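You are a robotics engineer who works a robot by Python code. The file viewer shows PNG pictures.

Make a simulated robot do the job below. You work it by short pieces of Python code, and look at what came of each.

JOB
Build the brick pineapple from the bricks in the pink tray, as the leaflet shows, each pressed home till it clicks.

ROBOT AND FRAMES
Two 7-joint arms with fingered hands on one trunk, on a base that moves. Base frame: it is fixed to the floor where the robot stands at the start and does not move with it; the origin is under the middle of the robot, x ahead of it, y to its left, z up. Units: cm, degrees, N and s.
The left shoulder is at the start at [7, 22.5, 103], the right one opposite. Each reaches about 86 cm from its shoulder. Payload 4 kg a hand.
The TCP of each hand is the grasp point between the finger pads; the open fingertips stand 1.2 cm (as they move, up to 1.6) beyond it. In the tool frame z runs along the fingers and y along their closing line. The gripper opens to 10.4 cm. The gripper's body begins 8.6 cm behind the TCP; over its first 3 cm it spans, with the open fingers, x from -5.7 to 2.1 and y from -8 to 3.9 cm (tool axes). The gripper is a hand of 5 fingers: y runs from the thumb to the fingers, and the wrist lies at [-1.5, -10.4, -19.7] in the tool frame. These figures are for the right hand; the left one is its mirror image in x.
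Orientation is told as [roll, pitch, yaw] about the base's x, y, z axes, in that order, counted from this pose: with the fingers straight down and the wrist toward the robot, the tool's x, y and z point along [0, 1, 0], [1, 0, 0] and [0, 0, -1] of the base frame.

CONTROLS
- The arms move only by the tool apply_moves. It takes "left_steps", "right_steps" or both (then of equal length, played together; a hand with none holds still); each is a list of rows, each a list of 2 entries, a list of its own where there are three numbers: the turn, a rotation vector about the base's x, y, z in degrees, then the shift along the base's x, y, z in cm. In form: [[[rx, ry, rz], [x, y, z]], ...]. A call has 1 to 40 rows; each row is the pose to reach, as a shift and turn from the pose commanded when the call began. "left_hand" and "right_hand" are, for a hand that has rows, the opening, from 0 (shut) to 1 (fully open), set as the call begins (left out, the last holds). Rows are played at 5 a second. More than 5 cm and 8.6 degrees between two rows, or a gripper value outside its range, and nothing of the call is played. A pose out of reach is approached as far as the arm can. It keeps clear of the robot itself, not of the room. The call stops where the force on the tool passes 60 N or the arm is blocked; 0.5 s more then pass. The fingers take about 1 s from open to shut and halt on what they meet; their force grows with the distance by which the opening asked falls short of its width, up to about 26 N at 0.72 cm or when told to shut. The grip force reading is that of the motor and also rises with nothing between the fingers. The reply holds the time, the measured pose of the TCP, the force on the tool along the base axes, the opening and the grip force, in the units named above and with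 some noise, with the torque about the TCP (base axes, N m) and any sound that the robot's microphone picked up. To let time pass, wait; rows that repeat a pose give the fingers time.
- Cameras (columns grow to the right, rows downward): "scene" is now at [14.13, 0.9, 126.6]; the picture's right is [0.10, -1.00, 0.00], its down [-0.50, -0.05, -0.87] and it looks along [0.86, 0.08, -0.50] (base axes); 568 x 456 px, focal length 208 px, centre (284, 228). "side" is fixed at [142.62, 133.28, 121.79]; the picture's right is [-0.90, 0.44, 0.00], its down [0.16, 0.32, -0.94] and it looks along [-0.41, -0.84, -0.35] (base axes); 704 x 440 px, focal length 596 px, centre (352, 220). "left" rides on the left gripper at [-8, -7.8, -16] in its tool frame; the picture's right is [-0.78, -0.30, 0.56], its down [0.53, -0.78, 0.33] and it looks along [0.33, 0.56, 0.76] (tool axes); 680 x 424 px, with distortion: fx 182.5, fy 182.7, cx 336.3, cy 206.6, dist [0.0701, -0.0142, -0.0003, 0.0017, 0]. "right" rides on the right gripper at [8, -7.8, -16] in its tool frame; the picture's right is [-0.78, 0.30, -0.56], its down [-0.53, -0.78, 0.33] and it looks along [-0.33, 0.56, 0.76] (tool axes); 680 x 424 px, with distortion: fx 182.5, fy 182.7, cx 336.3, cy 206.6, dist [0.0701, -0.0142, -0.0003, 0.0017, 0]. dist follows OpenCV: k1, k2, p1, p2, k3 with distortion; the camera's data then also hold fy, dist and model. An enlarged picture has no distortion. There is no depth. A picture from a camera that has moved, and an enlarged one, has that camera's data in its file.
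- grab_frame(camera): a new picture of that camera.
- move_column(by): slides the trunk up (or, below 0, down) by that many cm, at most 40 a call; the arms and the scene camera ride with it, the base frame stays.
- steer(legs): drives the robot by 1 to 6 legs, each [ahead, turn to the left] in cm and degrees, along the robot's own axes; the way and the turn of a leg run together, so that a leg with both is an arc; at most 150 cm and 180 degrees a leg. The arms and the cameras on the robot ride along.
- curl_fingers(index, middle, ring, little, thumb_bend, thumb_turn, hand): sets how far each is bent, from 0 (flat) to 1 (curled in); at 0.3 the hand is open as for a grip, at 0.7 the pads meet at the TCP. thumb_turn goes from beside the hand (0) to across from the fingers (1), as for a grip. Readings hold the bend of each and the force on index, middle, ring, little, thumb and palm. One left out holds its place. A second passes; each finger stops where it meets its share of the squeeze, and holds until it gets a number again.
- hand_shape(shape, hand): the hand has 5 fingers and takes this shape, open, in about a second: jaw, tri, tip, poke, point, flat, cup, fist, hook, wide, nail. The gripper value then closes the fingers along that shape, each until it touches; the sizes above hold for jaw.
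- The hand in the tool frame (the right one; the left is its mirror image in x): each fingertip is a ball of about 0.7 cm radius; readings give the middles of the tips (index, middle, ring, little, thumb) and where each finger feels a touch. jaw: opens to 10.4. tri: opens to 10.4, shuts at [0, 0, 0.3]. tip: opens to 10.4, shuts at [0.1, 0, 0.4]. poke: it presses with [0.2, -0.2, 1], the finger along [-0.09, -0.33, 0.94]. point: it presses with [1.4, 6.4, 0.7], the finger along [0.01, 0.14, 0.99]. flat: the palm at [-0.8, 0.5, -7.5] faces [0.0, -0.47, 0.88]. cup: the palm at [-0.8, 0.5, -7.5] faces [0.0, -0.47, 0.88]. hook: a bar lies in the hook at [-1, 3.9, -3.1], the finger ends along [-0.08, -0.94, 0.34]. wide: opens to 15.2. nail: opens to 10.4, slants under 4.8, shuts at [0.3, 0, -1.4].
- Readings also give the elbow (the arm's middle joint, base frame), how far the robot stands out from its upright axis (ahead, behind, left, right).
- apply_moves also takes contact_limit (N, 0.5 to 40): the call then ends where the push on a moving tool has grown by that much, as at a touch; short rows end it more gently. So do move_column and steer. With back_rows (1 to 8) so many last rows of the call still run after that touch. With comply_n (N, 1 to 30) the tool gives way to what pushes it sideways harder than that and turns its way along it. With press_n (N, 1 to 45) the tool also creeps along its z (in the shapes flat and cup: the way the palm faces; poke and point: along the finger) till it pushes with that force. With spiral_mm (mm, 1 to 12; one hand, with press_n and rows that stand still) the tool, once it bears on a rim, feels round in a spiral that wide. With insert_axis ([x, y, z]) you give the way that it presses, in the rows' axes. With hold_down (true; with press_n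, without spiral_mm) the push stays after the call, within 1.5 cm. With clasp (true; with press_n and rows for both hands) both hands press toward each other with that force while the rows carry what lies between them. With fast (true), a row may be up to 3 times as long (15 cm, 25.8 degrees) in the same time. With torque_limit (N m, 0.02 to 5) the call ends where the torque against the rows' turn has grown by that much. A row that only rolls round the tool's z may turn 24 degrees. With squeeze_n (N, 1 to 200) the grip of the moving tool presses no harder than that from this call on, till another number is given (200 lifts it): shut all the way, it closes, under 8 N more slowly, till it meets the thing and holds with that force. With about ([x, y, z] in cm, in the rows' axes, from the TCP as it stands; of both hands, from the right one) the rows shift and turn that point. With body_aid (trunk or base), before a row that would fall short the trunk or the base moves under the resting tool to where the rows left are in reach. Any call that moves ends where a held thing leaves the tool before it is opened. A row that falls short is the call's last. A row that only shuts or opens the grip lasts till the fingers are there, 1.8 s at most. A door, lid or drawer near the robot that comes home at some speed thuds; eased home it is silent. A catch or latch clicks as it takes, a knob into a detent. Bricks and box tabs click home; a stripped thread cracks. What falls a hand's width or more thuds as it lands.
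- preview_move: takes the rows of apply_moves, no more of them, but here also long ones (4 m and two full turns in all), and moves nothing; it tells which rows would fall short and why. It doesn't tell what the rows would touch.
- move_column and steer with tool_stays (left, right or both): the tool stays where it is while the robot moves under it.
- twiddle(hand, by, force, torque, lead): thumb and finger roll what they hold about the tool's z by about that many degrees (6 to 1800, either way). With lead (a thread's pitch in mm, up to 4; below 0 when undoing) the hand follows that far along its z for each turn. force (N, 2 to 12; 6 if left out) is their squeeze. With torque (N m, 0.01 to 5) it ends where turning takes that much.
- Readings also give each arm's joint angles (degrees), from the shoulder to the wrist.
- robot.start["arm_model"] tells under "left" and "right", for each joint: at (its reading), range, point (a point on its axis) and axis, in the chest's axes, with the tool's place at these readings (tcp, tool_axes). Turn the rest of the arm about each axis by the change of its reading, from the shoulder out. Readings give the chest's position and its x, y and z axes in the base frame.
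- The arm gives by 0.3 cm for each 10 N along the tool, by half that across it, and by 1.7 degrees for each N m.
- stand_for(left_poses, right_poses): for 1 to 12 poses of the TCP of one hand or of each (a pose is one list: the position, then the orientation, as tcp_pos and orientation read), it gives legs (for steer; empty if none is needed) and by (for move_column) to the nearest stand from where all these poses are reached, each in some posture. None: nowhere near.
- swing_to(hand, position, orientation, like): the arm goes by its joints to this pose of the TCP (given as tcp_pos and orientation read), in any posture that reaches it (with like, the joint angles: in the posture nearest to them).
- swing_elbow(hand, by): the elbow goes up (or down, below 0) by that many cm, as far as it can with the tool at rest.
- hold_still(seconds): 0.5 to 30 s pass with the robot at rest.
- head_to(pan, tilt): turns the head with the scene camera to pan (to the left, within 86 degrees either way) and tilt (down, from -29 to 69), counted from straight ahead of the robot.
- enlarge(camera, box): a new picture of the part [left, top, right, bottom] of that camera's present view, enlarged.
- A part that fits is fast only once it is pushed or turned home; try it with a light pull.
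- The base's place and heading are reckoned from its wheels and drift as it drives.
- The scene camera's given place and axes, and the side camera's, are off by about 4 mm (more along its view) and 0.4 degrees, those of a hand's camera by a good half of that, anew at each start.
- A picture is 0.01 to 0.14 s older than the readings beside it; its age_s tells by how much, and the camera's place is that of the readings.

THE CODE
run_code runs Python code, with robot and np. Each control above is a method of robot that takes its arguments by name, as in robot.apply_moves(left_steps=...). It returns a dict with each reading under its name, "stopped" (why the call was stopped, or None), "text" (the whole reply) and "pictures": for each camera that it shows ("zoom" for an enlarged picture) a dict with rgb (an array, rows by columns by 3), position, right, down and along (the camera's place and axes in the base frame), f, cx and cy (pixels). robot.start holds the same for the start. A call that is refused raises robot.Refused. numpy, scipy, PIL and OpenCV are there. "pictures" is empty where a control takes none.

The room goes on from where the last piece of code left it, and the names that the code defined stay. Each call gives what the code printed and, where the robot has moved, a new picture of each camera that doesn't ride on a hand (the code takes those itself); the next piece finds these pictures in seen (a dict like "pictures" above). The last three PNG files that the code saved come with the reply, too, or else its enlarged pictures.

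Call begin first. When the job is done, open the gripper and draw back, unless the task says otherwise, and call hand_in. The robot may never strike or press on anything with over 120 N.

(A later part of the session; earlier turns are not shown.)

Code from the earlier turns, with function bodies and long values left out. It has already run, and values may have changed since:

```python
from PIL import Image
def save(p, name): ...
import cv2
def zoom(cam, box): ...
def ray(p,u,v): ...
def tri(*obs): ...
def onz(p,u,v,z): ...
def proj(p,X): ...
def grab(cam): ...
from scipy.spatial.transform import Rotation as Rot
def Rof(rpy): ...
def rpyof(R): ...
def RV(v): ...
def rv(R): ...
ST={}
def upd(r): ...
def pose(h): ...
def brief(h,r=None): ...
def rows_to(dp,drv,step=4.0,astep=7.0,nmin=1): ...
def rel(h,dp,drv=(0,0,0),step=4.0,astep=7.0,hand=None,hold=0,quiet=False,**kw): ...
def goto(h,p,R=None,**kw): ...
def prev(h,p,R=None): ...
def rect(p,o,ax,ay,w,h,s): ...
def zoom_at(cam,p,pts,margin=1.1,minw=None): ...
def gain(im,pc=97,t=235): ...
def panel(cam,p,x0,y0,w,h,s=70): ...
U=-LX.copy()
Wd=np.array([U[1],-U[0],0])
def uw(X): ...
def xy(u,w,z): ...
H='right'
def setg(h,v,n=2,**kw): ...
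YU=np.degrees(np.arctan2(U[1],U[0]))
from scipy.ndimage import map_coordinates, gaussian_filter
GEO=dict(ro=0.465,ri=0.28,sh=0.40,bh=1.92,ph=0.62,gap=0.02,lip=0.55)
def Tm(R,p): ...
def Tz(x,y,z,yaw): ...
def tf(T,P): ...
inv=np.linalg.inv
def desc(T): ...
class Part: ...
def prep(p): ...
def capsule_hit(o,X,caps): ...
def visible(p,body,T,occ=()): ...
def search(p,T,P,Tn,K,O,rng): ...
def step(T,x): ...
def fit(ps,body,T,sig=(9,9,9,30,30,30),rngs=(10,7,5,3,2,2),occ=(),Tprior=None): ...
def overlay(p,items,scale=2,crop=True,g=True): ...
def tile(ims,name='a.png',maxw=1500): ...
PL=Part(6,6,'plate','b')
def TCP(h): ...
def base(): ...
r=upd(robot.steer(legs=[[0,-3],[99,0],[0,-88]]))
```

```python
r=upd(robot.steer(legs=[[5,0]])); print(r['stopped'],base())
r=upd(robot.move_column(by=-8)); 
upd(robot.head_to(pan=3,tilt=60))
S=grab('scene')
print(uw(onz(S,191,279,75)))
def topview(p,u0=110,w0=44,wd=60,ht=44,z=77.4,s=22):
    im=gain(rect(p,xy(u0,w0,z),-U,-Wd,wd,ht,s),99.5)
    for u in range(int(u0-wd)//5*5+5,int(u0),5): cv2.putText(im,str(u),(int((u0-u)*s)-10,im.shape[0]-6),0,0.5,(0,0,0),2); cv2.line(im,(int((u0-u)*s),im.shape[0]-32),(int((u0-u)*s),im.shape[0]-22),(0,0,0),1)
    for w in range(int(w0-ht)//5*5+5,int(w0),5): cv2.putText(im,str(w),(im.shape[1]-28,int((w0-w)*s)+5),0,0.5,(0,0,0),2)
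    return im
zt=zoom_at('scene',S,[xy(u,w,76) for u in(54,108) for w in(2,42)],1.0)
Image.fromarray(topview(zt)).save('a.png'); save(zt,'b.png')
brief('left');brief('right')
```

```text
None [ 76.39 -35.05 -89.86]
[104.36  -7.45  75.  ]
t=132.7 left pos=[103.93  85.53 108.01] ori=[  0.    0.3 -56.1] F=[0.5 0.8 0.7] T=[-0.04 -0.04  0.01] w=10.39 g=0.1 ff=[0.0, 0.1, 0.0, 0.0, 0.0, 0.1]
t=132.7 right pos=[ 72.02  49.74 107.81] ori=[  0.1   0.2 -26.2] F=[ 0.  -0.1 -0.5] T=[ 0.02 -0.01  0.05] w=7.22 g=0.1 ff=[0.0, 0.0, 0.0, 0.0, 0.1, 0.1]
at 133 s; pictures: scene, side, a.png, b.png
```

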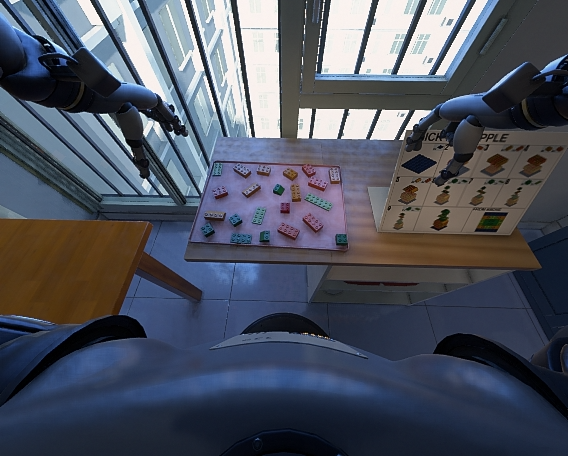

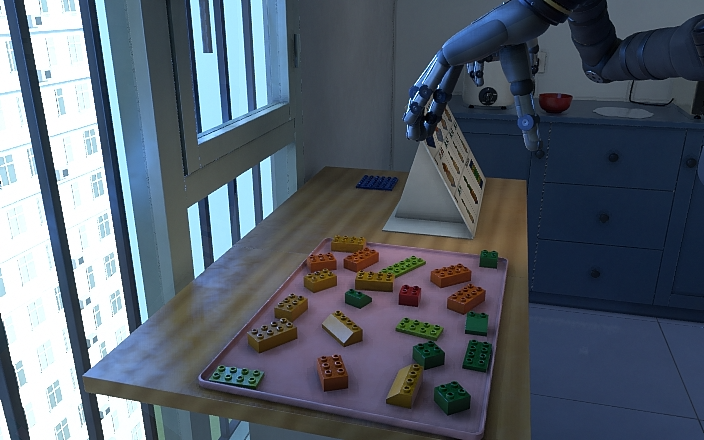

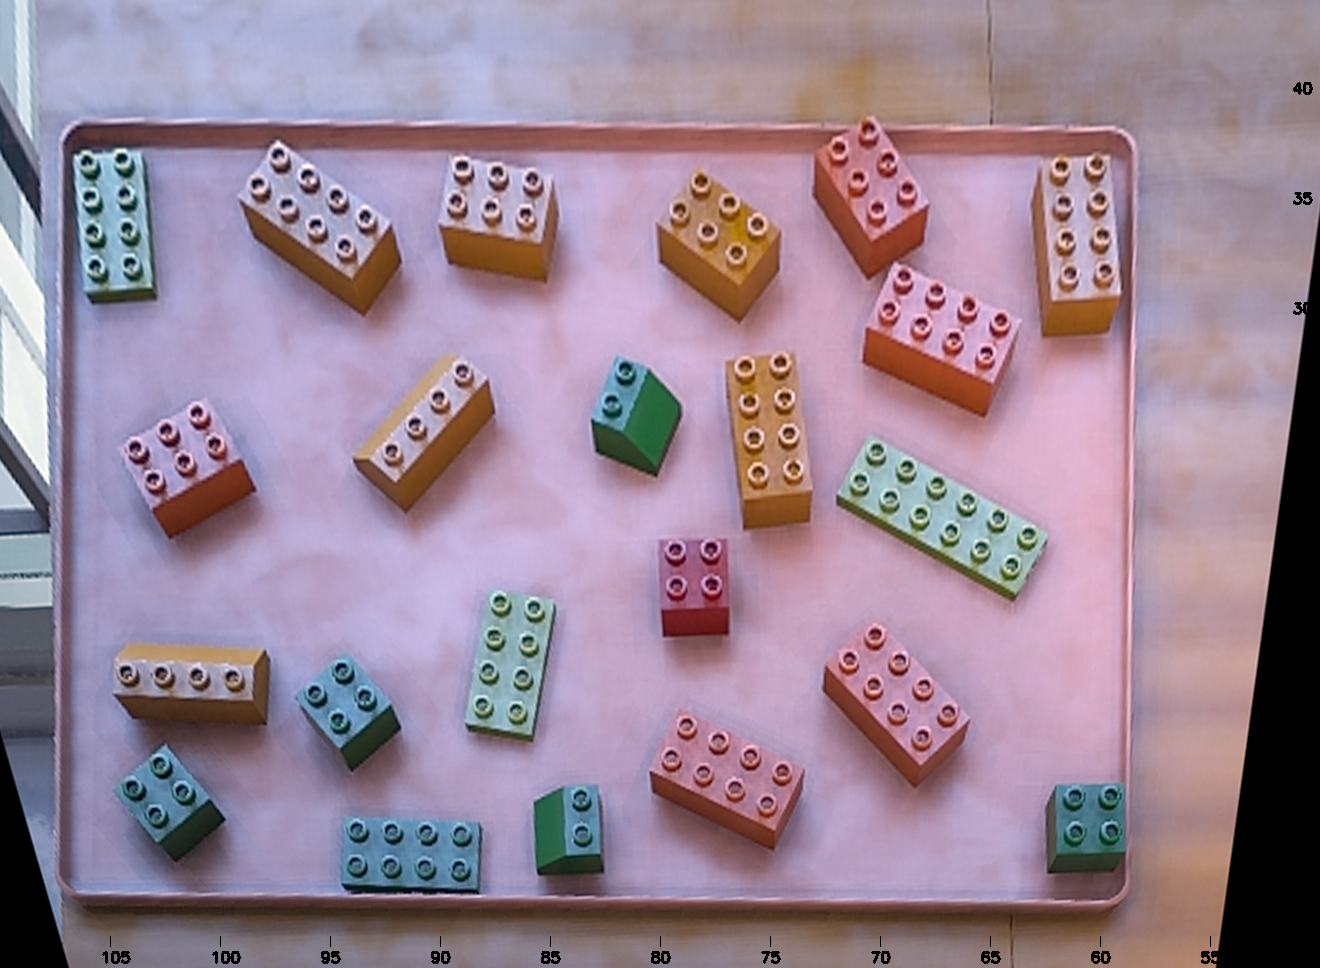

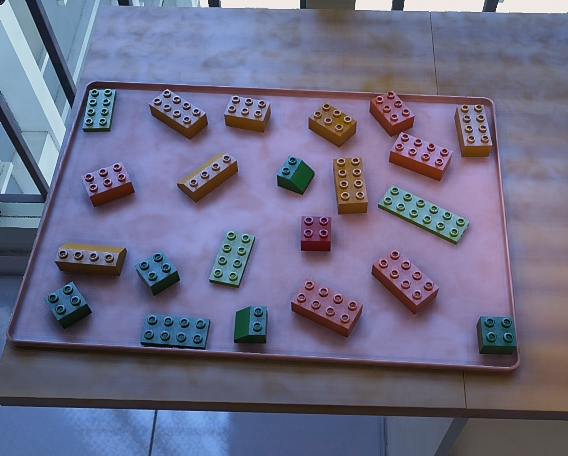

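```python
ZF=75.25
raw=dict(L1=(4,'plate','l',104,162,113.5,265.5),Y4a=(4,'brick','y',268.5,170.5,356,232.5),Y3a=(3,'brick','y',458.5,186.5,529,198.5),Y3b=(3,'brick','y',690,197,747,238.5),
O3a=(3,'brick','o',852.5,141,891.5,201.5),Y4b=(4,'brick','y',1078.5,167,1086.5,274),O4a=(4,'brick','o',895.5,295,992.5,338.5),O3b=(3,'brick','o',145.5,465,206.5,429),
YSa=(4,'slope','y',393,453,462,372),GSa=(2,'slope','g',626,371,612,405),Y4c=(4,'brick','y',762.5,365.5,775.5,472),L6=(6,'plate','l',867.5,467.5,1019.5,551.5),RED=(2,'brick','r',675.5,569,711,567.5),
L2=(4,'plate','l',517,605,499.5,708.5),YSb=(4,'slope','y',127,674,234,678),G1=(2,'brick','g',328,682.5,352,709),G2=(2,'brick','g',146.5,777,169.5,804),GP=(4,'plate','g',356,848,461,850.5),
GSb=(2,'slope','g',582,834,581,798),O4b=(4,'brick','o',678.5,742,774.5,788),O4c=(4,'brick','o',862,647.5,934.5,725.5),G3=(2,'brick','g',1074.5,814.5,1110,813.5))
PARTS={};POS={}
for k,(n,kind,col,x0,y0,x1,y1) in raw.items():
    pt=Part(n,2,kind,col); PARTS[k]=pt; o=np.array(zt['position']); q=[]
    for x,y in((x0,y0),(x1,y1)):
        X=xy(110-x/22,44-y/22,77.4); q.append(o+(X-o)*(ZF+pt.h+GEO['sh']-o[2])/(X[2]-o[2]))
    d=q[1]-q[0]; T=Tz(*((q[0]+q[1])/2)[:2],ZF,np.degrees(np.arctan2(d[1],d[0])))
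    if kind=='slope': T=T@Tz(0,0.8,0,0)
    T,inf=fit(zt,pt,T,sig=(1,1,.01,.01,.01,5),rngs=(2,2,2)); POS[k]=T
    print(k,uw(T[:3,3]),round(desc(T)[5]-YU+90,1),inf['inl'])
tile([overlay(zt,[(PARTS[k],POS[k]) for k in POS],3)],'a.png',2000)
YR=YU-90
goto('right',xy(66,8,95),Rof([0,0,YR]))
goto('right',xy(68,6,83),Rof([0,0,YR]))
print(ST['right_joint angles'],uw(ST['right_elbow']))
R=grab('right'); save(R,'b.png')
```

```text
L1 [105.63  35.45  75.25] 184.7 0.82
Y4a [95.77 34.69 75.25] -125.8 0.74
Y3a [87.5  35.16 75.25] -100.1 0.8
Y3b [77.33 33.92 75.25] -127.1 0.8
O3a [70.32 36.14 75.25] 212.6 0.77
Y4b [60.81 33.86 75.25] 184.5 0.8
O4a [67.06 29.52 75.25] -114.1 0.78
O3b [101.95  23.57  75.25] -60.5 0.75
YSa [91.17 25.72 75.25] -41.7 0.81
GSa [81.11 26.03 75.25] 158.2 0.79
Y4c [75.04 24.84 75.25] 187.2 0.79
L6 [66.89 21.8  75.25] -118.9 0.72
RED [78.47 18.09 75.25] -88.2 0.84
L2 [87.11 14.92 75.25] 170.2 0.77
YSb [101.75  14.06  75.25] -92.7 0.88
G1 [94.51 12.32 75.25] 220.8 0.78
G2 [102.78   8.03  75.25] 220.5 0.83
GP [91.76  6.   75.25] -92.0 0.78
GSb [84.36  6.85 75.25] 1.8 0.89
O4b [76.95  9.18 75.25] -115.6 0.79
O4c [69.15 12.72 75.25] -136.6 0.78
G3 [60.34  6.92 75.25] -88.9 0.89
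t=134.3 right pos=[81.65 59.04 94.87] ori=[  0.1  -0.2 -41.1] F=[-0.1 -0.2  0.8] T=[-0.01 -0.01  0.  ] w=7.22 g=0.1 ff=[0.0, 0.1, 0.0, 0.0, 0.0, 0.0]
   | right joints allow a turn about the tool's z of: [80.0, -250.0]
t=135.7 right pos=[81.72 61.84 83.2 ] ori=[ -0.1   0.5 -41.3] F=[ 0.8 -1.1  0. ] T=[0.   0.   0.01] w=7.22 g=0.1 ff=[0.1, 0.1, 0.0, 0.1, 0.0, 0.0]
   | right joints allow a turn about the tool's z of: [70.0, -260.0]
[56.2, 36.7, -82.5, 132.3, 24.3, -97.5, 86.7] [35.91 -5.16 99.71]
at 136 s; pictures: scene, side, a.png, b.png
```

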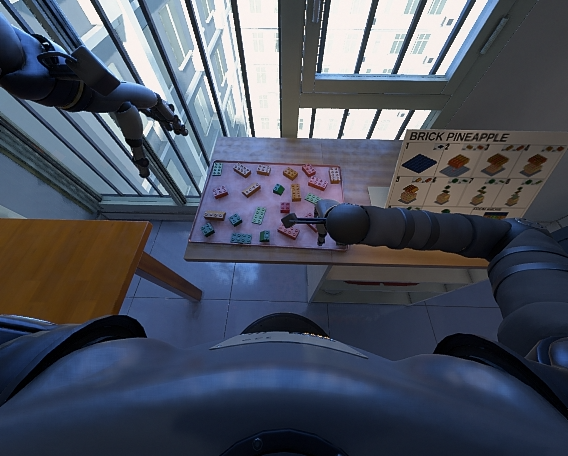

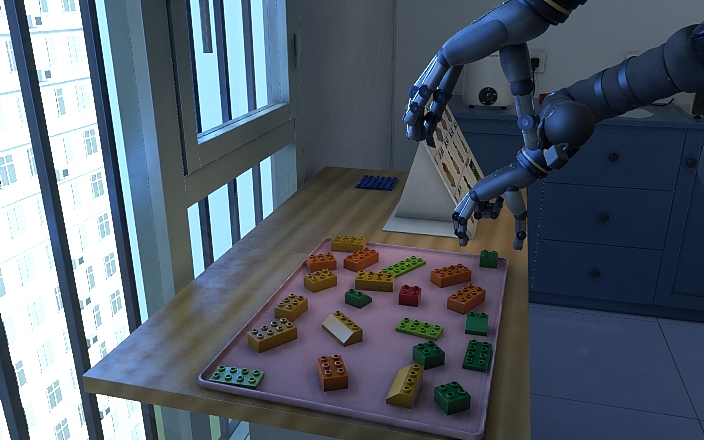

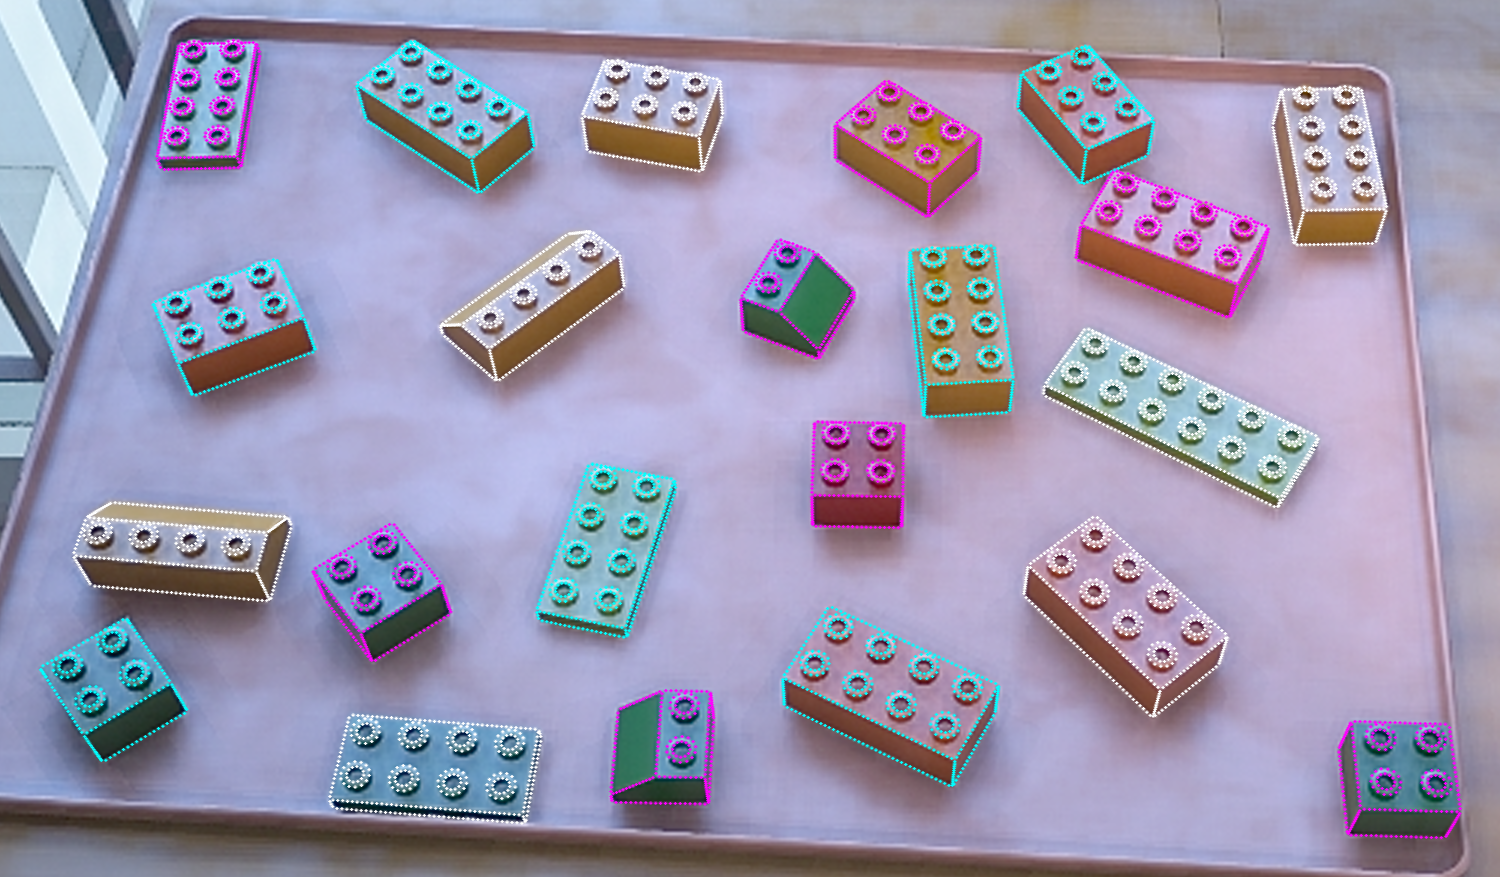

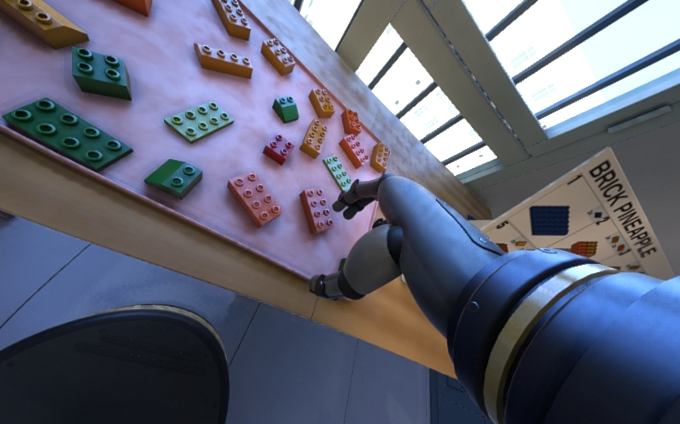

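```python
src2=r'''
def coarse(p,body,T,R=30,occ=(),plane=None):
    if isinstance(body,Part): body=[(body,np.eye(4))]
    im=prep(p); P,Tn,K,O=visible(p,body,T,occ); X=tf(T,P); uv=proj(p,X)
    t=proj(p,X+0.02*Tn@T[:3,:3].T)-uv; t/=np.linalg.norm(t,axis=1)[:,None]+1e-12; n=np.stack([-t[:,1],t[:,0]],1)
    if '_g' not in p:
        gx=np.stack([gaussian_filter(im[c],1.2,order=(0,1)) for c in range(3)]); gy=np.stack([gaussian_filter(im[c],1.2,order=(1,0)) for c in range(3)])
        p['_g']=[np.minimum(np.sqrt(((gx*np.cos(a)+gy*np.sin(a))**2).mean(0)),0.06)-0.6*np.minimum(np.sqrt(((-gx*np.sin(a)+gy*np.cos(a))**2).mean(0)),0.06) for a in np.arange(8)*np.pi/8]
    b=np.round(np.arctan2(n[:,1],n[:,0])/(np.pi/8)).astype(int)%8
    G=[np.pad(g,R) for g in p['_g']]; acc=np.zeros((2*R+1,2*R+1))
    for (x,y),k in zip(uv.astype(int),b): acc+=G[k][y:y+2*R+1,x:x+2*R+1]
    iy,ix=np.unravel_index(acc.argmax(),acc.shape); c=X.mean(0); u0=proj(p,c)[0]
    o,d=ray(p,u0[0]+ix-R,u0[1]+iy-R); nn=np.array([0,0,1.]) if plane is None else plane
    c2=o+d*((c-o)@nn)/(d@nn); T=T.copy(); T[:3,3]+=c2-c
    return T,acc.max()/len(uv)
CAL={'left':np.eye(4),'right':np.eye(4),'scene':np.eye(4),'side':np.eye(4)}
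def camT(p): return Tm(Rot.from_matrix(np.stack([p['right'],p['down'],p['along']],1)).as_matrix(),p['position'])
def setcam(p,T):
    q=dict(p); q['right'],q['down'],q['along']=T[:3,0].copy(),T[:3,1].copy(),T[:3,2].copy(); q['position']=T[:3,3].copy(); return q
MOUNT={}
def camnow(h):
    return TCP(h)@MOUNT[h]
def fullcam(h):
    return setcam(dict(rgb=np.zeros((424,680,3),np.uint8),f=182.5,fy=182.7,cx=336.3,cy=206.6,dist=np.array([0.0701,-0.0142,-0.0003,0.0017,0])),camnow(h)@CAL[h])
def shot(cam,pts,margin=1.15,minw=None):
    p=fullcam(cam) if cam in MOUNT else (FULL[cam])
    z=zoom_at(cam,p,pts,margin,minw); z['raw']=camT(z); z['cam']=cam
    z=setcam(z,z['raw']@CAL[cam])
    if cam in MOUNT: z['tcp']=z['raw']@inv(MOUNT[cam])
    return z
def bodypts(items): return np.concatenate([tf(T,pt.corners) for pt,T in items])
'''
open('vis2.py','w').write(src2); exec(src2)
FULL={'side':grab('side'),'scene':grab('scene')}
for h in('left','right'):
    p=grab(h); M=inv(TCP(h))@camT(p); print(h,M[:3,3],M[:3,:3].T.round(4).tolist()); MOUNT[h]=M
grp=['O4b','RED']
body=[(PARTS[k],POS[k]) for k in grp]
z=shot('right',bodypts(body))
for k in grp:
    T,sc=coarse(z,PARTS[k],POS[k],35); T,inf=fit(z,PARTS[k],T,sig=(1,1,.5,.5,.5,5),rngs=(5,3,2,2)); print(k,sc,desc(T)-desc(POS[k]),inf['inl'],inf['rms'],inf['sd']); POS[k]=T
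body=[(PARTS[k],inv(POS[grp[0]])@POS[k]) for k in grp]; Tb=POS[grp[0]].copy()
tile([overlay(z,[(body,Tb)],2)])
Uc=np.array([1.,0,0]);Vc=np.array([0,1.,0]);Zc=np.array([0,0,1.])
cum=np.zeros(3); first=None
for d in [0*Uc,0*Uc,.05*Uc,.05*Uc,.1*Uc,.1*Uc,-.1*Uc,-.05*Uc,.1*Vc,.1*Vc,-.1*Vc,-.3*Vc,-.5*Zc,-.5*Zc,-1*Zc,2*Zc]:
    rel('right',d,quiet=True,hold=1); cum=cum+d
    z=shot('right',bodypts([(pt,Tb@Tl) for pt,Tl in body]))
    T,sc=coarse(z,body,Tb,20); T,inf=fit(z,body,T,sig=(1,1,1,.3,.3,5),rngs=(4,3,2,2))
    tv=Tb@inv(T)@z['tcp']
    if first is None: first=(tv,z['tcp'])
    print('cmd',cum,'read',pose('right')[0]-first[1][:3,3],'pic',z['tcp'][:3,3]-first[1][:3,3],'vis',tv[:3,3]-first[0][:3,3],rv(tv[:3,:3]@first[0][:3,:3].T),inf['inl'])
```

```text
left [ -8.07  -7.95 -15.97] [[-0.7763, -0.2941, 0.5575], [0.5344, -0.7762, 0.3346], [0.3343, 0.5576, 0.7598]]
right [  7.95  -7.96 -16.08] [[-0.7754, 0.2967, -0.5574], [-0.536, -0.7759, 0.3326], [-0.3338, 0.5567, 0.7607]]
O4b 0.039387232110729316 [-0.62 -0.11 -0.01 -0.04 -0.07 -0.32] 0.95 0.38 [0.02 0.03 0.07 0.4  0.39 0.27]
RED 0.03538066341244324 [-0.62 -0.18 -0.1   0.03 -0.03 -0.71] 0.95 0.3 [0.02 0.13 0.15 0.45 0.43 0.57]
cmd [0. 0. 0.] read [-0.01  0.01  0.  ] pic [0. 0. 0.] vis [0. 0. 0.] [0. 0. 0.] 0.94
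cmd [0. 0. 0.] read [-0.01 -0.    0.01] pic [-0. -0.  0.] vis [ 0.   -0.01  0.01] [-0.01  0.01 -0.01] 0.96
cmd [0.05 0.   0.  ] read [-0.02  0.16 -0.01] pic [0.24 0.26 0.07] vis [0.02 0.01 0.  ] [ 0.01 -0.01 -0.  ] 0.95
cmd [0.1 0.  0. ] read [-0.02  0.16 -0.02] pic [0.23 0.27 0.06] vis [0.07 0.06 0.  ] [ 0.02  0.01 -0.03] 0.95
cmd [0.2 0.  0. ] read [-0.02  0.17 -0.02] pic [0.23 0.27 0.06] vis [ 0.07  0.06 -0.01] [ 0.02 -0.01 -0.  ] 0.95
cmd [0.3 0.  0. ] read [ 0.26  0.19 -0.06] pic [ 0.25  0.21 -0.04] vis [ 0.22  0.07 -0.01] [ 0.03  0.08 -0.02] 0.95
cmd [0.2 0.  0. ] read [0.2  0.37 0.06] pic [0.38 0.2  0.04] vis [ 0.19  0.14 -0.  ] [-0.05  0.04  0.01] 0.95
cmd [0.15 0.   0.  ] read [0.12 0.41 0.03] pic [ 0.23  0.25 -0.06] vis [ 0.1   0.2  -0.02] [-0.02  0.01 -0.01] 0.96
cmd [0.15 0.1  0.  ] read [0.03 0.4  0.01] pic [ 0.13  0.34 -0.1 ] vis [ 0.05  0.24 -0.05] [-0.06 -0.02  0.01] 0.96
cmd [0.15 0.2  0.  ] read [0.2  0.5  0.01] pic [ 0.26  0.49 -0.25] vis [ 0.08  0.38 -0.03] [-0.04  0.07  0.02] 0.96
cmd [0.15 0.1  0.  ] read [0.2  0.49 0.02] pic [ 0.25  0.49 -0.25] vis [ 0.07  0.37 -0.05] [-0.02  0.06 -0.01] 0.96
cmd [ 0.15 -0.2   0.  ] read [ 0.08  0.09 -0.08] pic [ 0.19  0.02 -0.11] vis [ 0.04  0.1  -0.09] [ 0.11 -0.05  0.01] 0.96
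cmd [ 0.15 -0.2  -0.5 ] read [ 0.23  0.15 -0.55] pic [ 0.08 -0.   -0.68] vis [ 0.09 -0.   -0.46] [-0.   -0.01  0.01] 0.95
cmd [ 0.15 -0.2  -1.  ] read [ 0.04  0.1  -1.11] pic [ 0.09  0.06 -1.18] vis [ 0.01  0.05 -1.15] [ 0.05  0.09 -0.01] 0.94
cmd [ 0.15 -0.2  -2.  ] read [ 0.3   0.25 -2.11] pic [ 0.18 -0.01 -2.19] vis [ 0.1   0.01 -2.12] [-0.02  0.03 -0.01] 0.95
cmd [ 0.15 -0.2   0.  ] read [-0.03  0.25 -0.1 ] pic [ 0.09  0.25 -0.2 ] vis [ 0.04  0.09 -0.19] [ 0.   -0.07 -0.06] 0.96
at 144 s; pictures: scene, side, a.png
```

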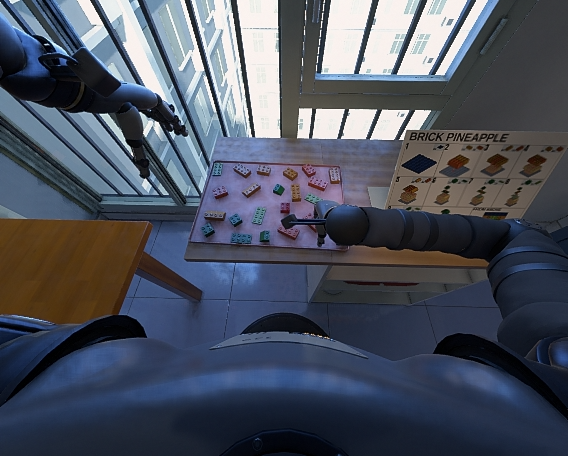

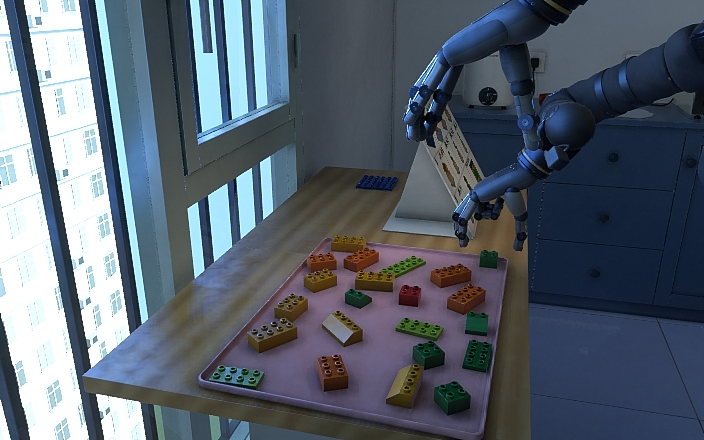

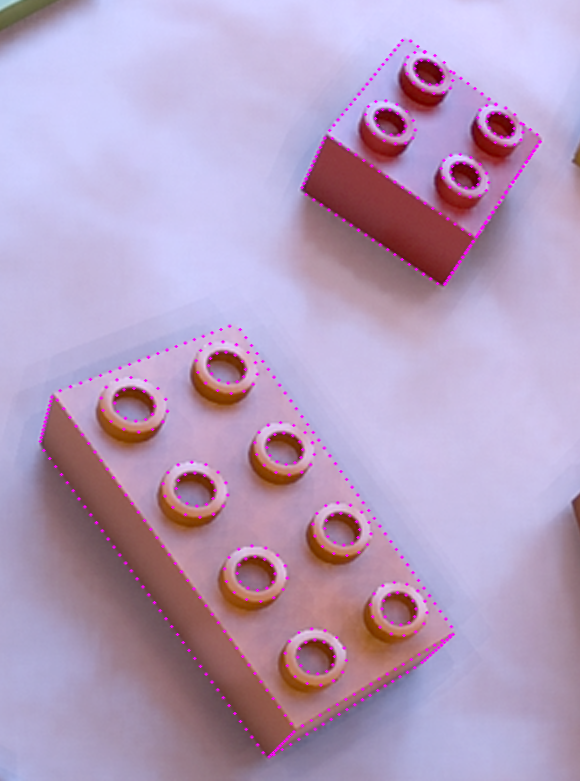

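```python
from scipy.optimize import least_squares
def calviews(h,body,Tb,views,off):
    out=[]; c=bodypts([(pt,Tb@Tl) for pt,Tl in body]).mean(0); c[2]=ZF
    for (ro,pi,ya,dz) in views:
        Rt=RV([0,0,YR+ya])@Rof([ro,pi,0]); p=c-Rt@(np.array(off)+[0,0,dz])
        assert p[2]>81.5,p
        r=goto(h,p,Rt,quiet=True,hold=1)
        if 'out of reach' in r['text']: print('short',ro,pi,ya)
        z=shot(h,bodypts([(pt,Tb@Tl) for pt,Tl in body]),1.25)
        T,sc=coarse(z,body,Tb,35); T,inf=fit(z,body,T,sig=(1,1,1,2,2,5),rngs=(5,4,3,2,2))
        print((ro,pi,ya),desc(T)-desc(Tb),inf['inl'],inf['n'],uw(ST[h+'_elbow']))
        out.append((z['raw'],inv(camT(z))@T,TCP(h),inf['inl'],z))
    return out
views=[(0,0,0,0),(0,0,-20,1),(10,0,-40,2),(0,12,-40,2),(0,-12,-15,2),(-12,0,10,2),(0,0,30,0),(12,0,45,2),(0,0,60,0),(0,12,75,2),(0,0,90,0),(0,-12,105,2),(0,0,120,1),(-10,0,90,2),(0,0,50,4),(0,0,10,4)]
cvR=calviews('right',body,Tb,views,(7,3,9))
```

```text
(0, 0, 0) [ 0.02  0.03  0.06 -0.01  0.03  0.04] 0.94 614 [ 37.66  -2.83 100.37]
(0, 0, -20) [ 0.09  0.04 -0.05 -0.12 -0.14 -0.32] 0.92 643 [42.91 -1.07 99.34]
(10, 0, -40) [-0.01  0.12 -0.07 -0.28  0.01  0.01] 0.92 642 [ 45.33   2.57 105.18]
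(0, 12, -40) [ 0.    0.31 -0.18 -0.89 -0.34  0.11] 0.95 625 [ 44.43   3.42 112.2 ]
(0, -12, -15) [ 0.11  0.14  0.06  0.09 -0.21 -0.13] 0.96 633 [ 47.3    4.46 113.22]
(-12, 0, 10) [ 0.15  0.05  0.07 -0.01 -0.16 -0.17] 0.97 642 [ 44.65   3.47 119.12]
(0, 0, 30) [ 0.23 -0.03 -0.05  0.35 -0.35  0.06] 0.94 672 [ 35.51  -0.72 117.16]
(12, 0, 45) [ 0.27  0.22 -0.19  0.21 -0.03  0.25] 0.87 672 [ 34.59  -1.08 118.27]
(0, 0, 60) [ 0.4   0.09 -0.2   0.84 -0.01  0.7 ] 0.87 672 [ 37.56   0.63 119.38]
(0, 12, 75) [ 0.24  0.02 -0.14  0.01 -0.48  0.27] 0.86 672 [ 44.43   3.29 118.59]
(0, 0, 90) [ 0.48  0.26 -0.15  0.25  0.12  0.44] 0.88 672 [ 40.99   2.4  112.26]
(0, -12, 105) [ 0.51  0.28 -0.2   0.2   0.47  0.55] 0.88 668 [ 42.09   2.24 108.3 ]
(0, 0, 120) [ 0.56  0.41 -0.32  0.63  0.28  0.43] 0.85 643 [ 49.72   4.44 110.47]
(-10, 0, 90) [ 0.52  0.2  -0.14  0.24  0.41  0.22] 0.88 672 [ 38.51   1.27 116.05]
(0, 0, 50) [ 0.39  0.09 -0.06  0.   -0.19  0.26] 0.92 623 [ 35.68  -0.82 120.69]
(0, 0, 10) [ 0.05 -0.09 -0.07  0.05 -0.15  0.11] 0.89 672 [ 37.05   0.36 118.76]
at 165 s; pictures: scene, side, 225_zoom.png, 227_zoom.png, 229_zoom.png
```

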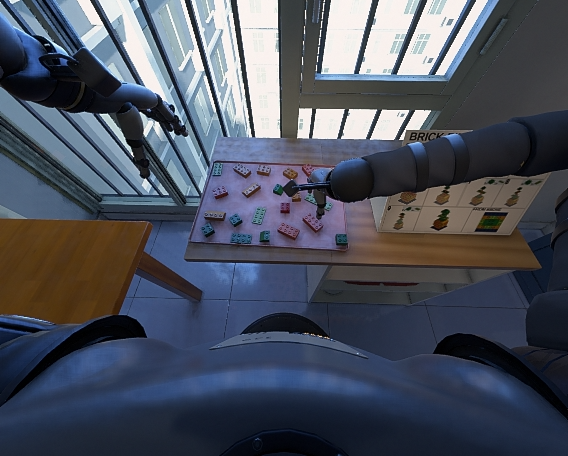

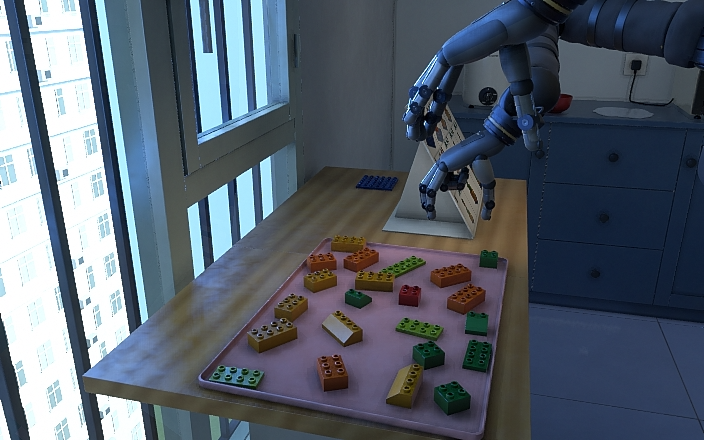

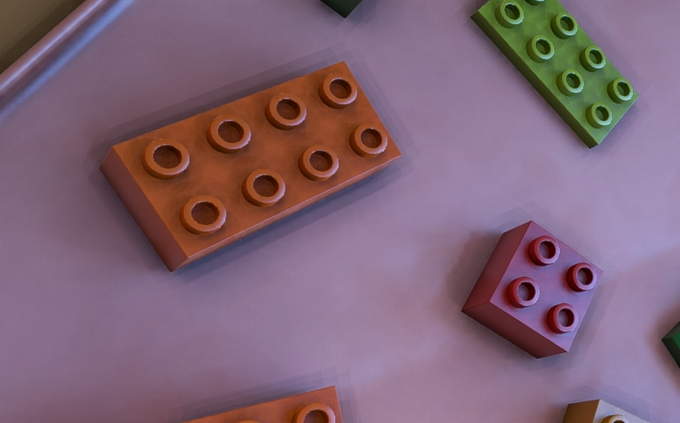

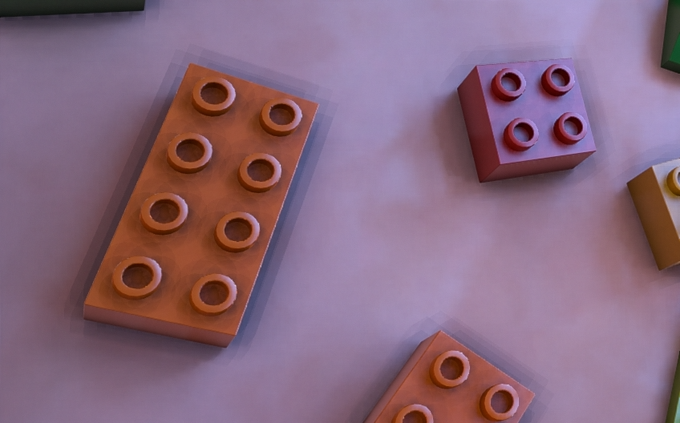

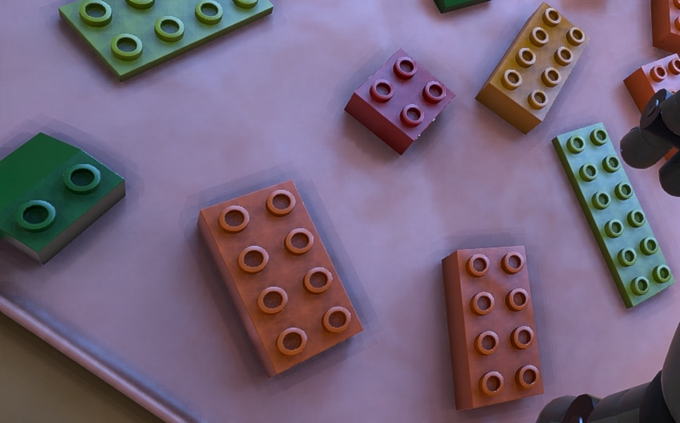

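```python
def nopic(): Image.fromarray(np.zeros((2,2,3),np.uint8)).save('a.png')
def geoscore(keys=('O4b','RED')):
    tot=0;n=0
    for raw_,Tco,tcp,inl,z in cvR[::2]:
        T0=camT(z)@Tco
        for (pt,Tl) in body:
            pt.build(); T,inf=fit(z,pt,T0@Tl,sig=(1,1,1,2,2,5),rngs=(3,2,2))
            tot+=(np.minimum(inf['r']**2,1.5)*inf['w']).sum(); n+=inf['w'].sum()
    return tot/n
for key,vals in [('sh',(0.39,0.41,0.43,0.45)),('ro',(0.45,0.46,0.47,0.48)),('ri',(0.27,0.28,0.29,0.30,0.31)),('bh',(1.88,1.9,1.92,1.94)),('gap',(0.0,0.01,0.02,0.03)),('sh',(0.40,0.41,0.42,0.43,0.44,0.45))]:
    sc=[]
    for v in vals: GEO[key]=v; sc.append(geoscore())
    GEO[key]=vals[int(np.argmin(sc))]; print(key,vals,np.round(sc,3).tolist())
for p_ in list(PARTS.values())+[PL]: p_.build()
print(GEO); nopic()
```

```text
sh (0.39, 0.41, 0.43, 0.45) [0.23, 0.207, 0.198, 0.2]
ro (0.45, 0.46, 0.47, 0.48) [0.231, 0.2, 0.202, 0.233]
ri (0.27, 0.28, 0.29, 0.3, 0.31) [0.286, 0.2, 0.151, 0.166, 0.242]
bh (1.88, 1.9, 1.92, 1.94) [0.147, 0.148, 0.151, 0.155]
gap (0.0, 0.01, 0.02, 0.03) [0.237, 0.181, 0.147, 0.144]
sh (0.4, 0.41, 0.42, 0.43, 0.44, 0.45) [0.155, 0.147, 0.144, 0.144, 0.147, 0.153]
{'ro': 0.46, 'ri': 0.29, 'sh': 0.42, 'bh': 1.88, 'ph': 0.62, 'gap': 0.03, 'lip': 0.55}
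at 165 s; pictures: none, as the robot has not moved
```

```python
GEO.update(ro=.465,ri=.293,sh=.425,bh=1.905,gap=.025)
for p_ in list(PARTS.values())+[PL]: p_.build()
def solvecal(h,cv,body,Tb):
    # refit, with the bricks' relative pose averaged
    rels=[];Ts=[]
    for raw_,Tco,tcp,inl,z in cv:
        T0=camT(z)@Tco; a=fit(z,body[0][0],T0@body[0][1],sig=(1,1,1,2,2,5),rngs=(3,2,2))[0]
        b=fit(z,body[1][0],a@body[1][1],sig=(1,1,.01,.01,.01,5),rngs=(5,3,2,2))[0]; rels.append(desc(inv(a)@b))
    m=np.median(rels,0); print('rel',m,np.std(rels,0)); body=[body[0],(body[1][0],Tz(m[0],m[1],0,m[5]))]
    for raw_,Tco,tcp,inl,z in cv:
        T,inf=fit(z,body,camT(z)@Tco,sig=(1,1,1,2,2,5),rngs=(3,2,2)); Ts.append(inv(camT(z))@T)
    Ms=[inv(c[2])@c[0] for c in cv]; M=Tm(Rot.from_matrix([m[:3,:3] for m in Ms]).mean().as_matrix(),np.mean([m[:3,3] for m in Ms],0)); print('mount',M[:3,3]); 
    M[:3,3]=[8 if h=='right' else -8,-7.8,-16]; MOUNT[h]=M
    def res(x):
        C=step(np.eye(4),x[:6]); To=Tz(*(Tb[:3,3]+x[6:9]),desc(Tb)[5]+x[9]); o=[]
        for c,Tco in zip(cv,Ts):
            E=To@inv(Tco)@inv(C)@inv(M)
            for ref in (c[0]@inv(M),c[2]):
                o+=list((E[:3,3]-ref[:3,3])/0.1)+list(rv(E[:3,:3]@ref[:3,:3].T)/0.2)
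        return np.r_[o,x[:3]/0.3,x[3:6]/0.3]
    s=least_squares(res,np.zeros(10)); sd=np.sqrt(np.diag(inv(s.jac.T@s.jac)))
    print('cal',s.x,'sd',sd,'rms',res(s.x)[:-6].reshape(-1,6).std(0))
    CAL[h]=step(np.eye(4),s.x[:6]); x=s.x
    return body,Tz(*(Tb[:3,3]+x[6:9]),desc(Tb)[5]+x[9])
body,Tb=solvecal('right',cvR,body,Tb); print(desc(Tb))
goto('right',xy(56,2,100),Rof([0,0,YR+10]))
upd(robot.hand_shape(shape='tri',hand='left')); setg('left',0.5)
goto('left',xy(88,8,95),Rof([0,0,YR]))
print(ST['left_joint angles'],uw(ST['left_elbow']))
nopic()
```

```text
rel [-5.27  7.38 -0.08  0.1   0.01 27.07] [0.02 0.05 0.   0.   0.   0.14]
mount [  8.02  -7.85 -16.02]
cal [-0.21  0.01 -0.31  0.29  0.16  0.32  0.3   0.33  0.08 -0.2 ] sd [0.07 0.05 0.09 0.11 0.07 0.14 0.03 0.03 0.12 0.18] rms [0.73 0.68 1.1  1.85 1.21 1.35]
[  89.57   66.84   75.32    0.      0.   -157.38]
t=166.0 right pos=[76.28 56.8  96.27] ori=[ -0.1   0.4 -31.1] F=[ 0.   0.6 -0.2] T=[ 0.01  0.01 -0.02] w=7.22 g=0.1 ff=[0.0, 0.0, 0.0, 0.0, 0.0, 0.0]
   | right hand out of reach, approached as far as the arm can: row 5 (row 5: joint 4 at its end (1 is at the shoulder); short by 3.6 cm and 0.0 degrees)
   | right joints allow a turn about the tool's z of: [90.0, -240.0]
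t=170.4 left pos=[96.21 75.85 95.2 ] ori=[  0.   -0.3 -41.3] F=[-0.3 -0.4 -0.2] T=[-0.02  0.04 -0.03] w=5.15 g=0.0 ff=[0.0, 0.0, 0.1, 0.0, 0.0, 0.0]
   | left joints allow a turn about the tool's z of: [50.0, -10.0]
[-52.8, 146.2, 50.8, 137.3, 59.0, -64.6, 110.5] [116.02  -4.97 131.05]
at 170 s; pictures: scene, side
```

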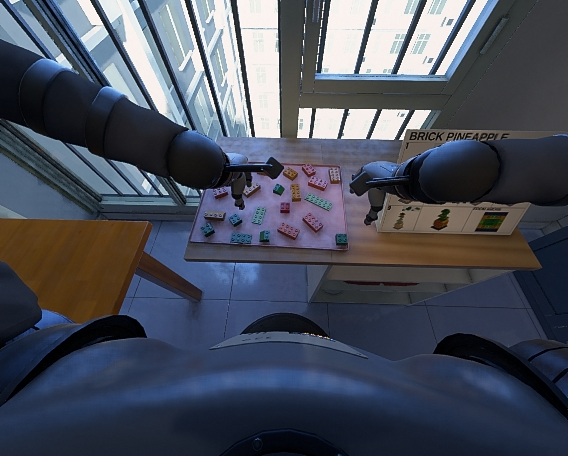

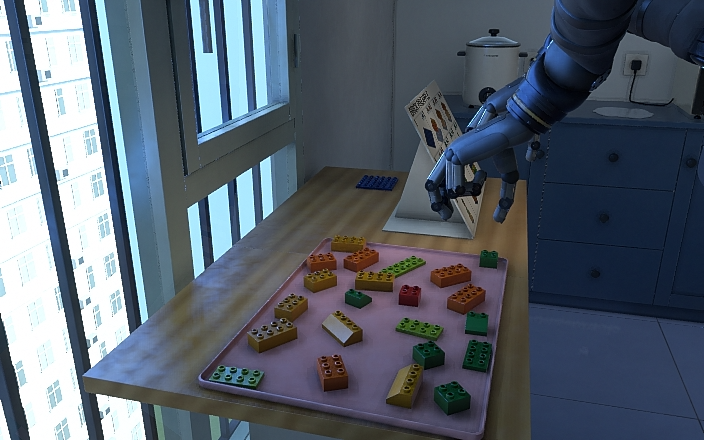

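```python
def arm(h): print(h,'tcp',uw(ST[h+'_tcp_pos']),'yaw',round(ST[h+'_orientation'][2]-YR,1),'q',ST[h+'_joint angles'],'elbow',uw(ST[h+'_elbow']))
r=upd(robot.steer(legs=[[-5,0]])); print(r['stopped'],base())
goto('left',xy(88,10,92),Rof([0,0,YR]))
r=upd(robot.swing_elbow(hand='left',by=-25)); brief('left',r); arm('left'); arm('right')
nopic()
```

```text
None [ 75.98 -39.93 -89.86]
t=172.8 left pos=[97.81 74.67 92.05] ori=[  0.    0.  -41.3] F=[ 0.2 -1.2 -0.4] T=[-0.04 -0.07  0.06] w=5.15 g=0.1 ff=[0.0, 0.1, 0.0, 0.0, 0.0, 0.0]
   | left joints allow a turn about the tool's z of: [40.0, 0.0]
t=173.7 left pos=[97.64 74.39 92.1 ] ori=[  0.   -0.2 -41.3] F=[ 0.  -0.5 -0.3] T=[-0.01 -0.01 -0.01] w=5.15 g=0.1 ff=[0.1, 0.0, 0.0, 0.0, 0.0, 0.0]
   | left hand out of reach, approached as far as the arm can: row 1
left tcp [87.91  9.88 92.1 ] yaw -0.1 q [-66.0, 144.0, 56.7, 123.8, 55.2, -64.1, 99.1] elbow [116.82  -7.46 125.21]
right tcp [60.57  0.48 96.37] yaw 10.1 q [112.4, 57.1, -110.7, 143.7, 58.8, -72.0, 83.3] elbow [ 26.99 -14.54 121.5 ]
at 174 s; pictures: scene, side
```

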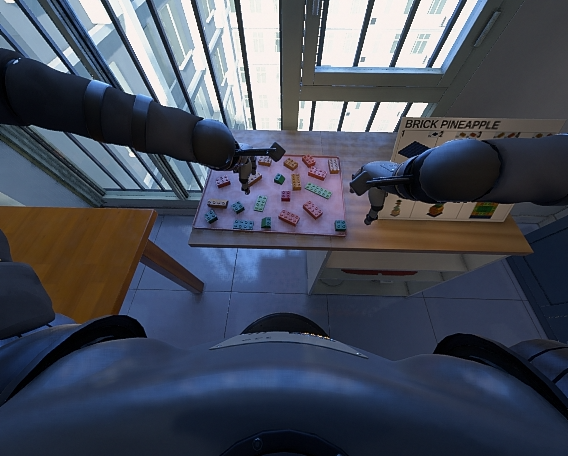

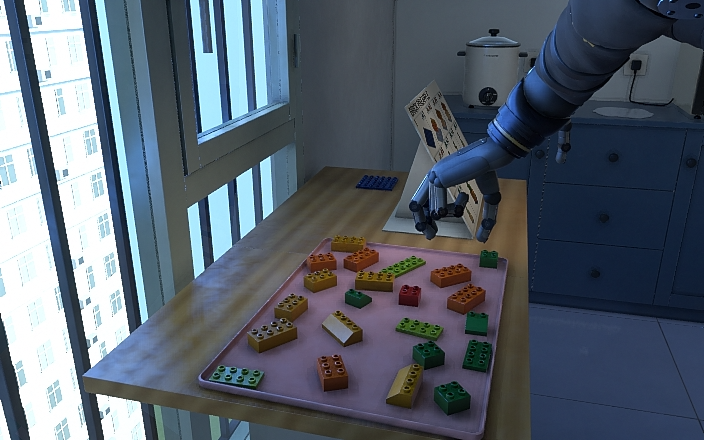

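```python
upd(robot.move_column(by=15))
goto('left',xy(100,6,107),Rof([0,0,YR]))
try:
    r=upd(robot.swing_to(hand='left',position=list(map(float,xy(100,6,107))),orientation=[0,0,float(YR)],like=[70,45,-70,120,40,-95,70])); brief('left',r)
except robot.Refused as e: print('refused',e)
arm('left'); nopic()
```

```text
t=177.4 left pos=[102.57  86.22 106.95] ori=[ -0.2  -0.2 -41.3] F=[ 0.7 -0.4  0. ] T=[-0.01 -0.01 -0.02] w=5.15 g=0.0 ff=[0.0, 0.1, 0.0, 0.0, 0.1, 0.0]
   | left joints allow a turn about the tool's z of: [30.0, -90.0]
t=181.4 left pos=[102.7   86.02 106.99] ori=[  0.2   0.1 -41.1] F=[-0.2 -0.4 -0.4] T=[0.01 0.01 0.  ] w=5.15 g=0.0 ff=[0.0, 0.0, 0.1, 0.1, 0.0, 0.0]
left tcp [ 99.99   6.02 106.99] yaw 0.1 q [59.4, 65.9, -62.3, 133.7, 47.5, -81.4, 64.4] elbow [128.23 -19.79 123.  ]
at 181 s; pictures: scene, side
```

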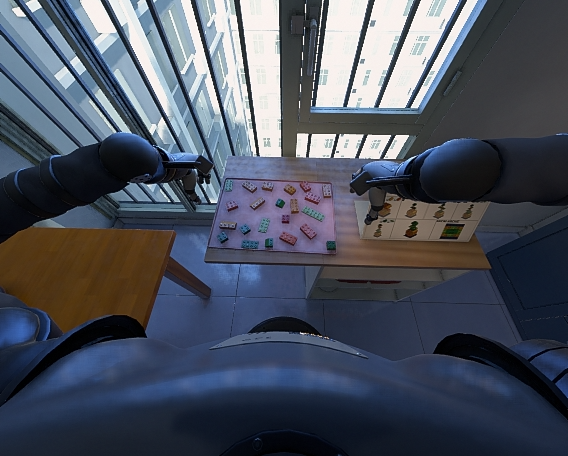

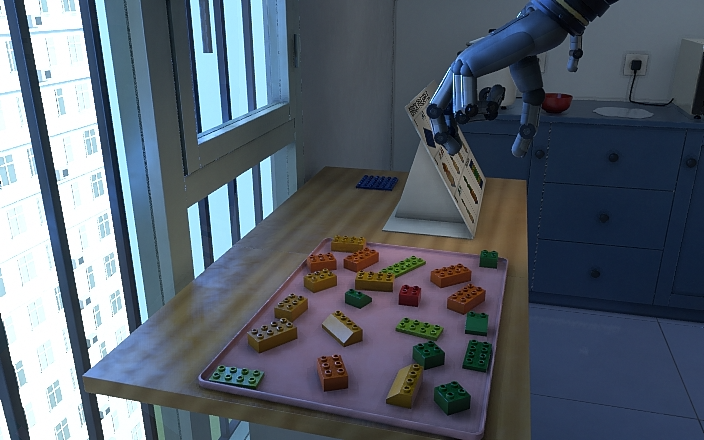

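```python
upd(robot.move_column(by=-15))
goto('right',xy(42,1,92),Rof([0,0,YR])); arm('right')
goto('left',xy(86,9,85),Rof([0,0,YR])); arm('left')
z=shot('left',bodypts([(pt,Tb@Tl) for pt,Tl in body]),1.5)
T,sc=coarse(z,body,Tb,45); T,inf=fit(z,body,T,sig=(1,1,1,2,2,5),rngs=(5,4,3,2,2)); print(desc(T)-desc(Tb),inf['inl'])
Tb=Tz(T[0,3],T[1,3],Tb[2,3],desc(T)[5])
viewsL=[(-a,b,-c,d) for a,b,c,d in views]
cvL=calviews('left',body,Tb,viewsL,(-7,3,9))
body,TbL=solvecal('left',cvL,body,Tb); print(desc(TbL)); arm('left'); nopic()
```

```text
t=185.5 right pos=[60.53 45.71 91.79] ori=[  0.3   0.1 -41.1] F=[-1.2 -0.6  0. ] T=[0.02 0.01 0.03] w=7.22 g=0.0 ff=[0.0, 0.0, 0.0, 0.1, 0.0, 0.0]
   | right joints allow a turn about the tool's z of: [110.0, -220.0]
right tcp [41.88  0.88 91.79] yaw 0.1 q [106.3, 94.9, -113.7, 137.2, 55.7, -60.0, 51.5] elbow [ 21.09 -33.41 113.85]
t=186.9 left pos=[95.94 73.45 84.98] ori=[  0.1   0.1 -41.1] F=[-0.1  0.  -0.6] T=[ 0.03 -0.02 -0.04] w=5.15 g=0.1 ff=[0.1, 0.0, 0.0, 0.1, 0.0, 0.0]
   | left joints allow a turn about the tool's z of: [240.0, -90.0]
left tcp [86.08  9.22 84.98] yaw 0.1 q [57.2, 37.0, -73.1, 120.6, 29.6, -90.3, 74.5] elbow [117.02  -9.91 100.49]
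[-0.06 -0.08 -0.27 -0.11 -0.57  0.13] 0.97
(0, 0, 0) [-0.16  0.04 -0.3  -0.2  -0.82  0.02] 0.93 666 [115.68  -9.15 100.1 ]
(0, 0, 20) [-0.13 -0.08 -0.35 -0.48 -0.84  0.12] 0.91 666 [110.67  -7.09  98.23]
(-10, 0, 40) [-0.02 -0.08 -0.42 -0.19 -0.73  0.55] 0.89 666 [110.45  -5.58 100.25]
(0, 12, 40) [-0.04  0.08 -0.4  -0.28 -1.01  0.37] 0.91 640 [110.27  -3.26 106.59]
(0, -12, 15) [ 0.16 -0.06 -0.38  0.05 -0.29 -0.34] 0.86 659 [110.7   -2.7  108.87]
(12, 0, -10) [ 0.07  0.02 -0.46 -0.11 -0.6   0.12] 0.88 666 [112.03  -2.53 114.44]
(0, 0, -30) [-0.13  0.11 -0.35 -0.18 -1.05 -0.47] 0.95 638 [118.51  -6.8  112.77]
(-12, 0, -45) [-0.25 -0.13 -0.4   0.26 -0.59  0.07] 0.87 666 [118.81  -6.84 112.44]
(0, 0, -60) [-0.26  0.12 -0.39 -0.12 -0.66  0.1 ] 0.85 666 [116.22  -5.14 113.29]
(0, 12, -75) [-0.18  0.26 -0.42 -0.73 -0.46  0.1 ] 0.88 618 [108.45  -1.34 114.01]
(0, 0, -90) [-0.3   0.11 -0.37  0.04 -0.38  0.1 ] 0.89 666 [109.76  -2.59 109.18]
(0, -12, -105) [-0.45  0.09 -0.55  0.09 -0.55 -0.15] 0.91 587 [106.45  -1.85 106.54]
(0, 0, -120) [-0.2   0.26 -0.42 -0.   -0.    0.21] 0.9 639 [ 97.73  -0.38 109.19]
(10, 0, -90) [-0.   -0.03 -0.48 -0.06 -0.55 -0.19] 0.87 666 [114.28  -3.9  111.64]
(0, 0, -50) [-0.19 -0.14 -0.49 -0.17 -0.51 -0.07] 0.86 666 [118.1   -6.52 115.33]
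(0, 0, -10) [-0.06 -0.   -0.46 -0.32 -0.64 -0.03] 0.91 610 [117.83  -5.85 114.85]
rel [-5.2   7.39 -0.    0.   -0.   26.98] [0.02 0.03 0.   0.   0.   0.1 ]
mount [ -8.06  -7.79 -15.98]
cal [-0.1  -0.09 -0.41 -0.12 -0.44  0.13  0.01  0.11  0.01  0.39] sd [0.07 0.05 0.09 0.11 0.07 0.14 0.02 0.03 0.12 0.18] rms [0.77 0.68 0.85 1.21 1.44 1.17]
[  89.52   66.88   75.33    0.      0.   -156.85]
left tcp [84.75 11.4  88.33] yaw -10.1 q [91.6, 37.9, -104.6, 117.8, 46.9, -67.7, 81.9] elbow [117.83  -5.85 114.85]
at 207 s; pictures: scene, side
```

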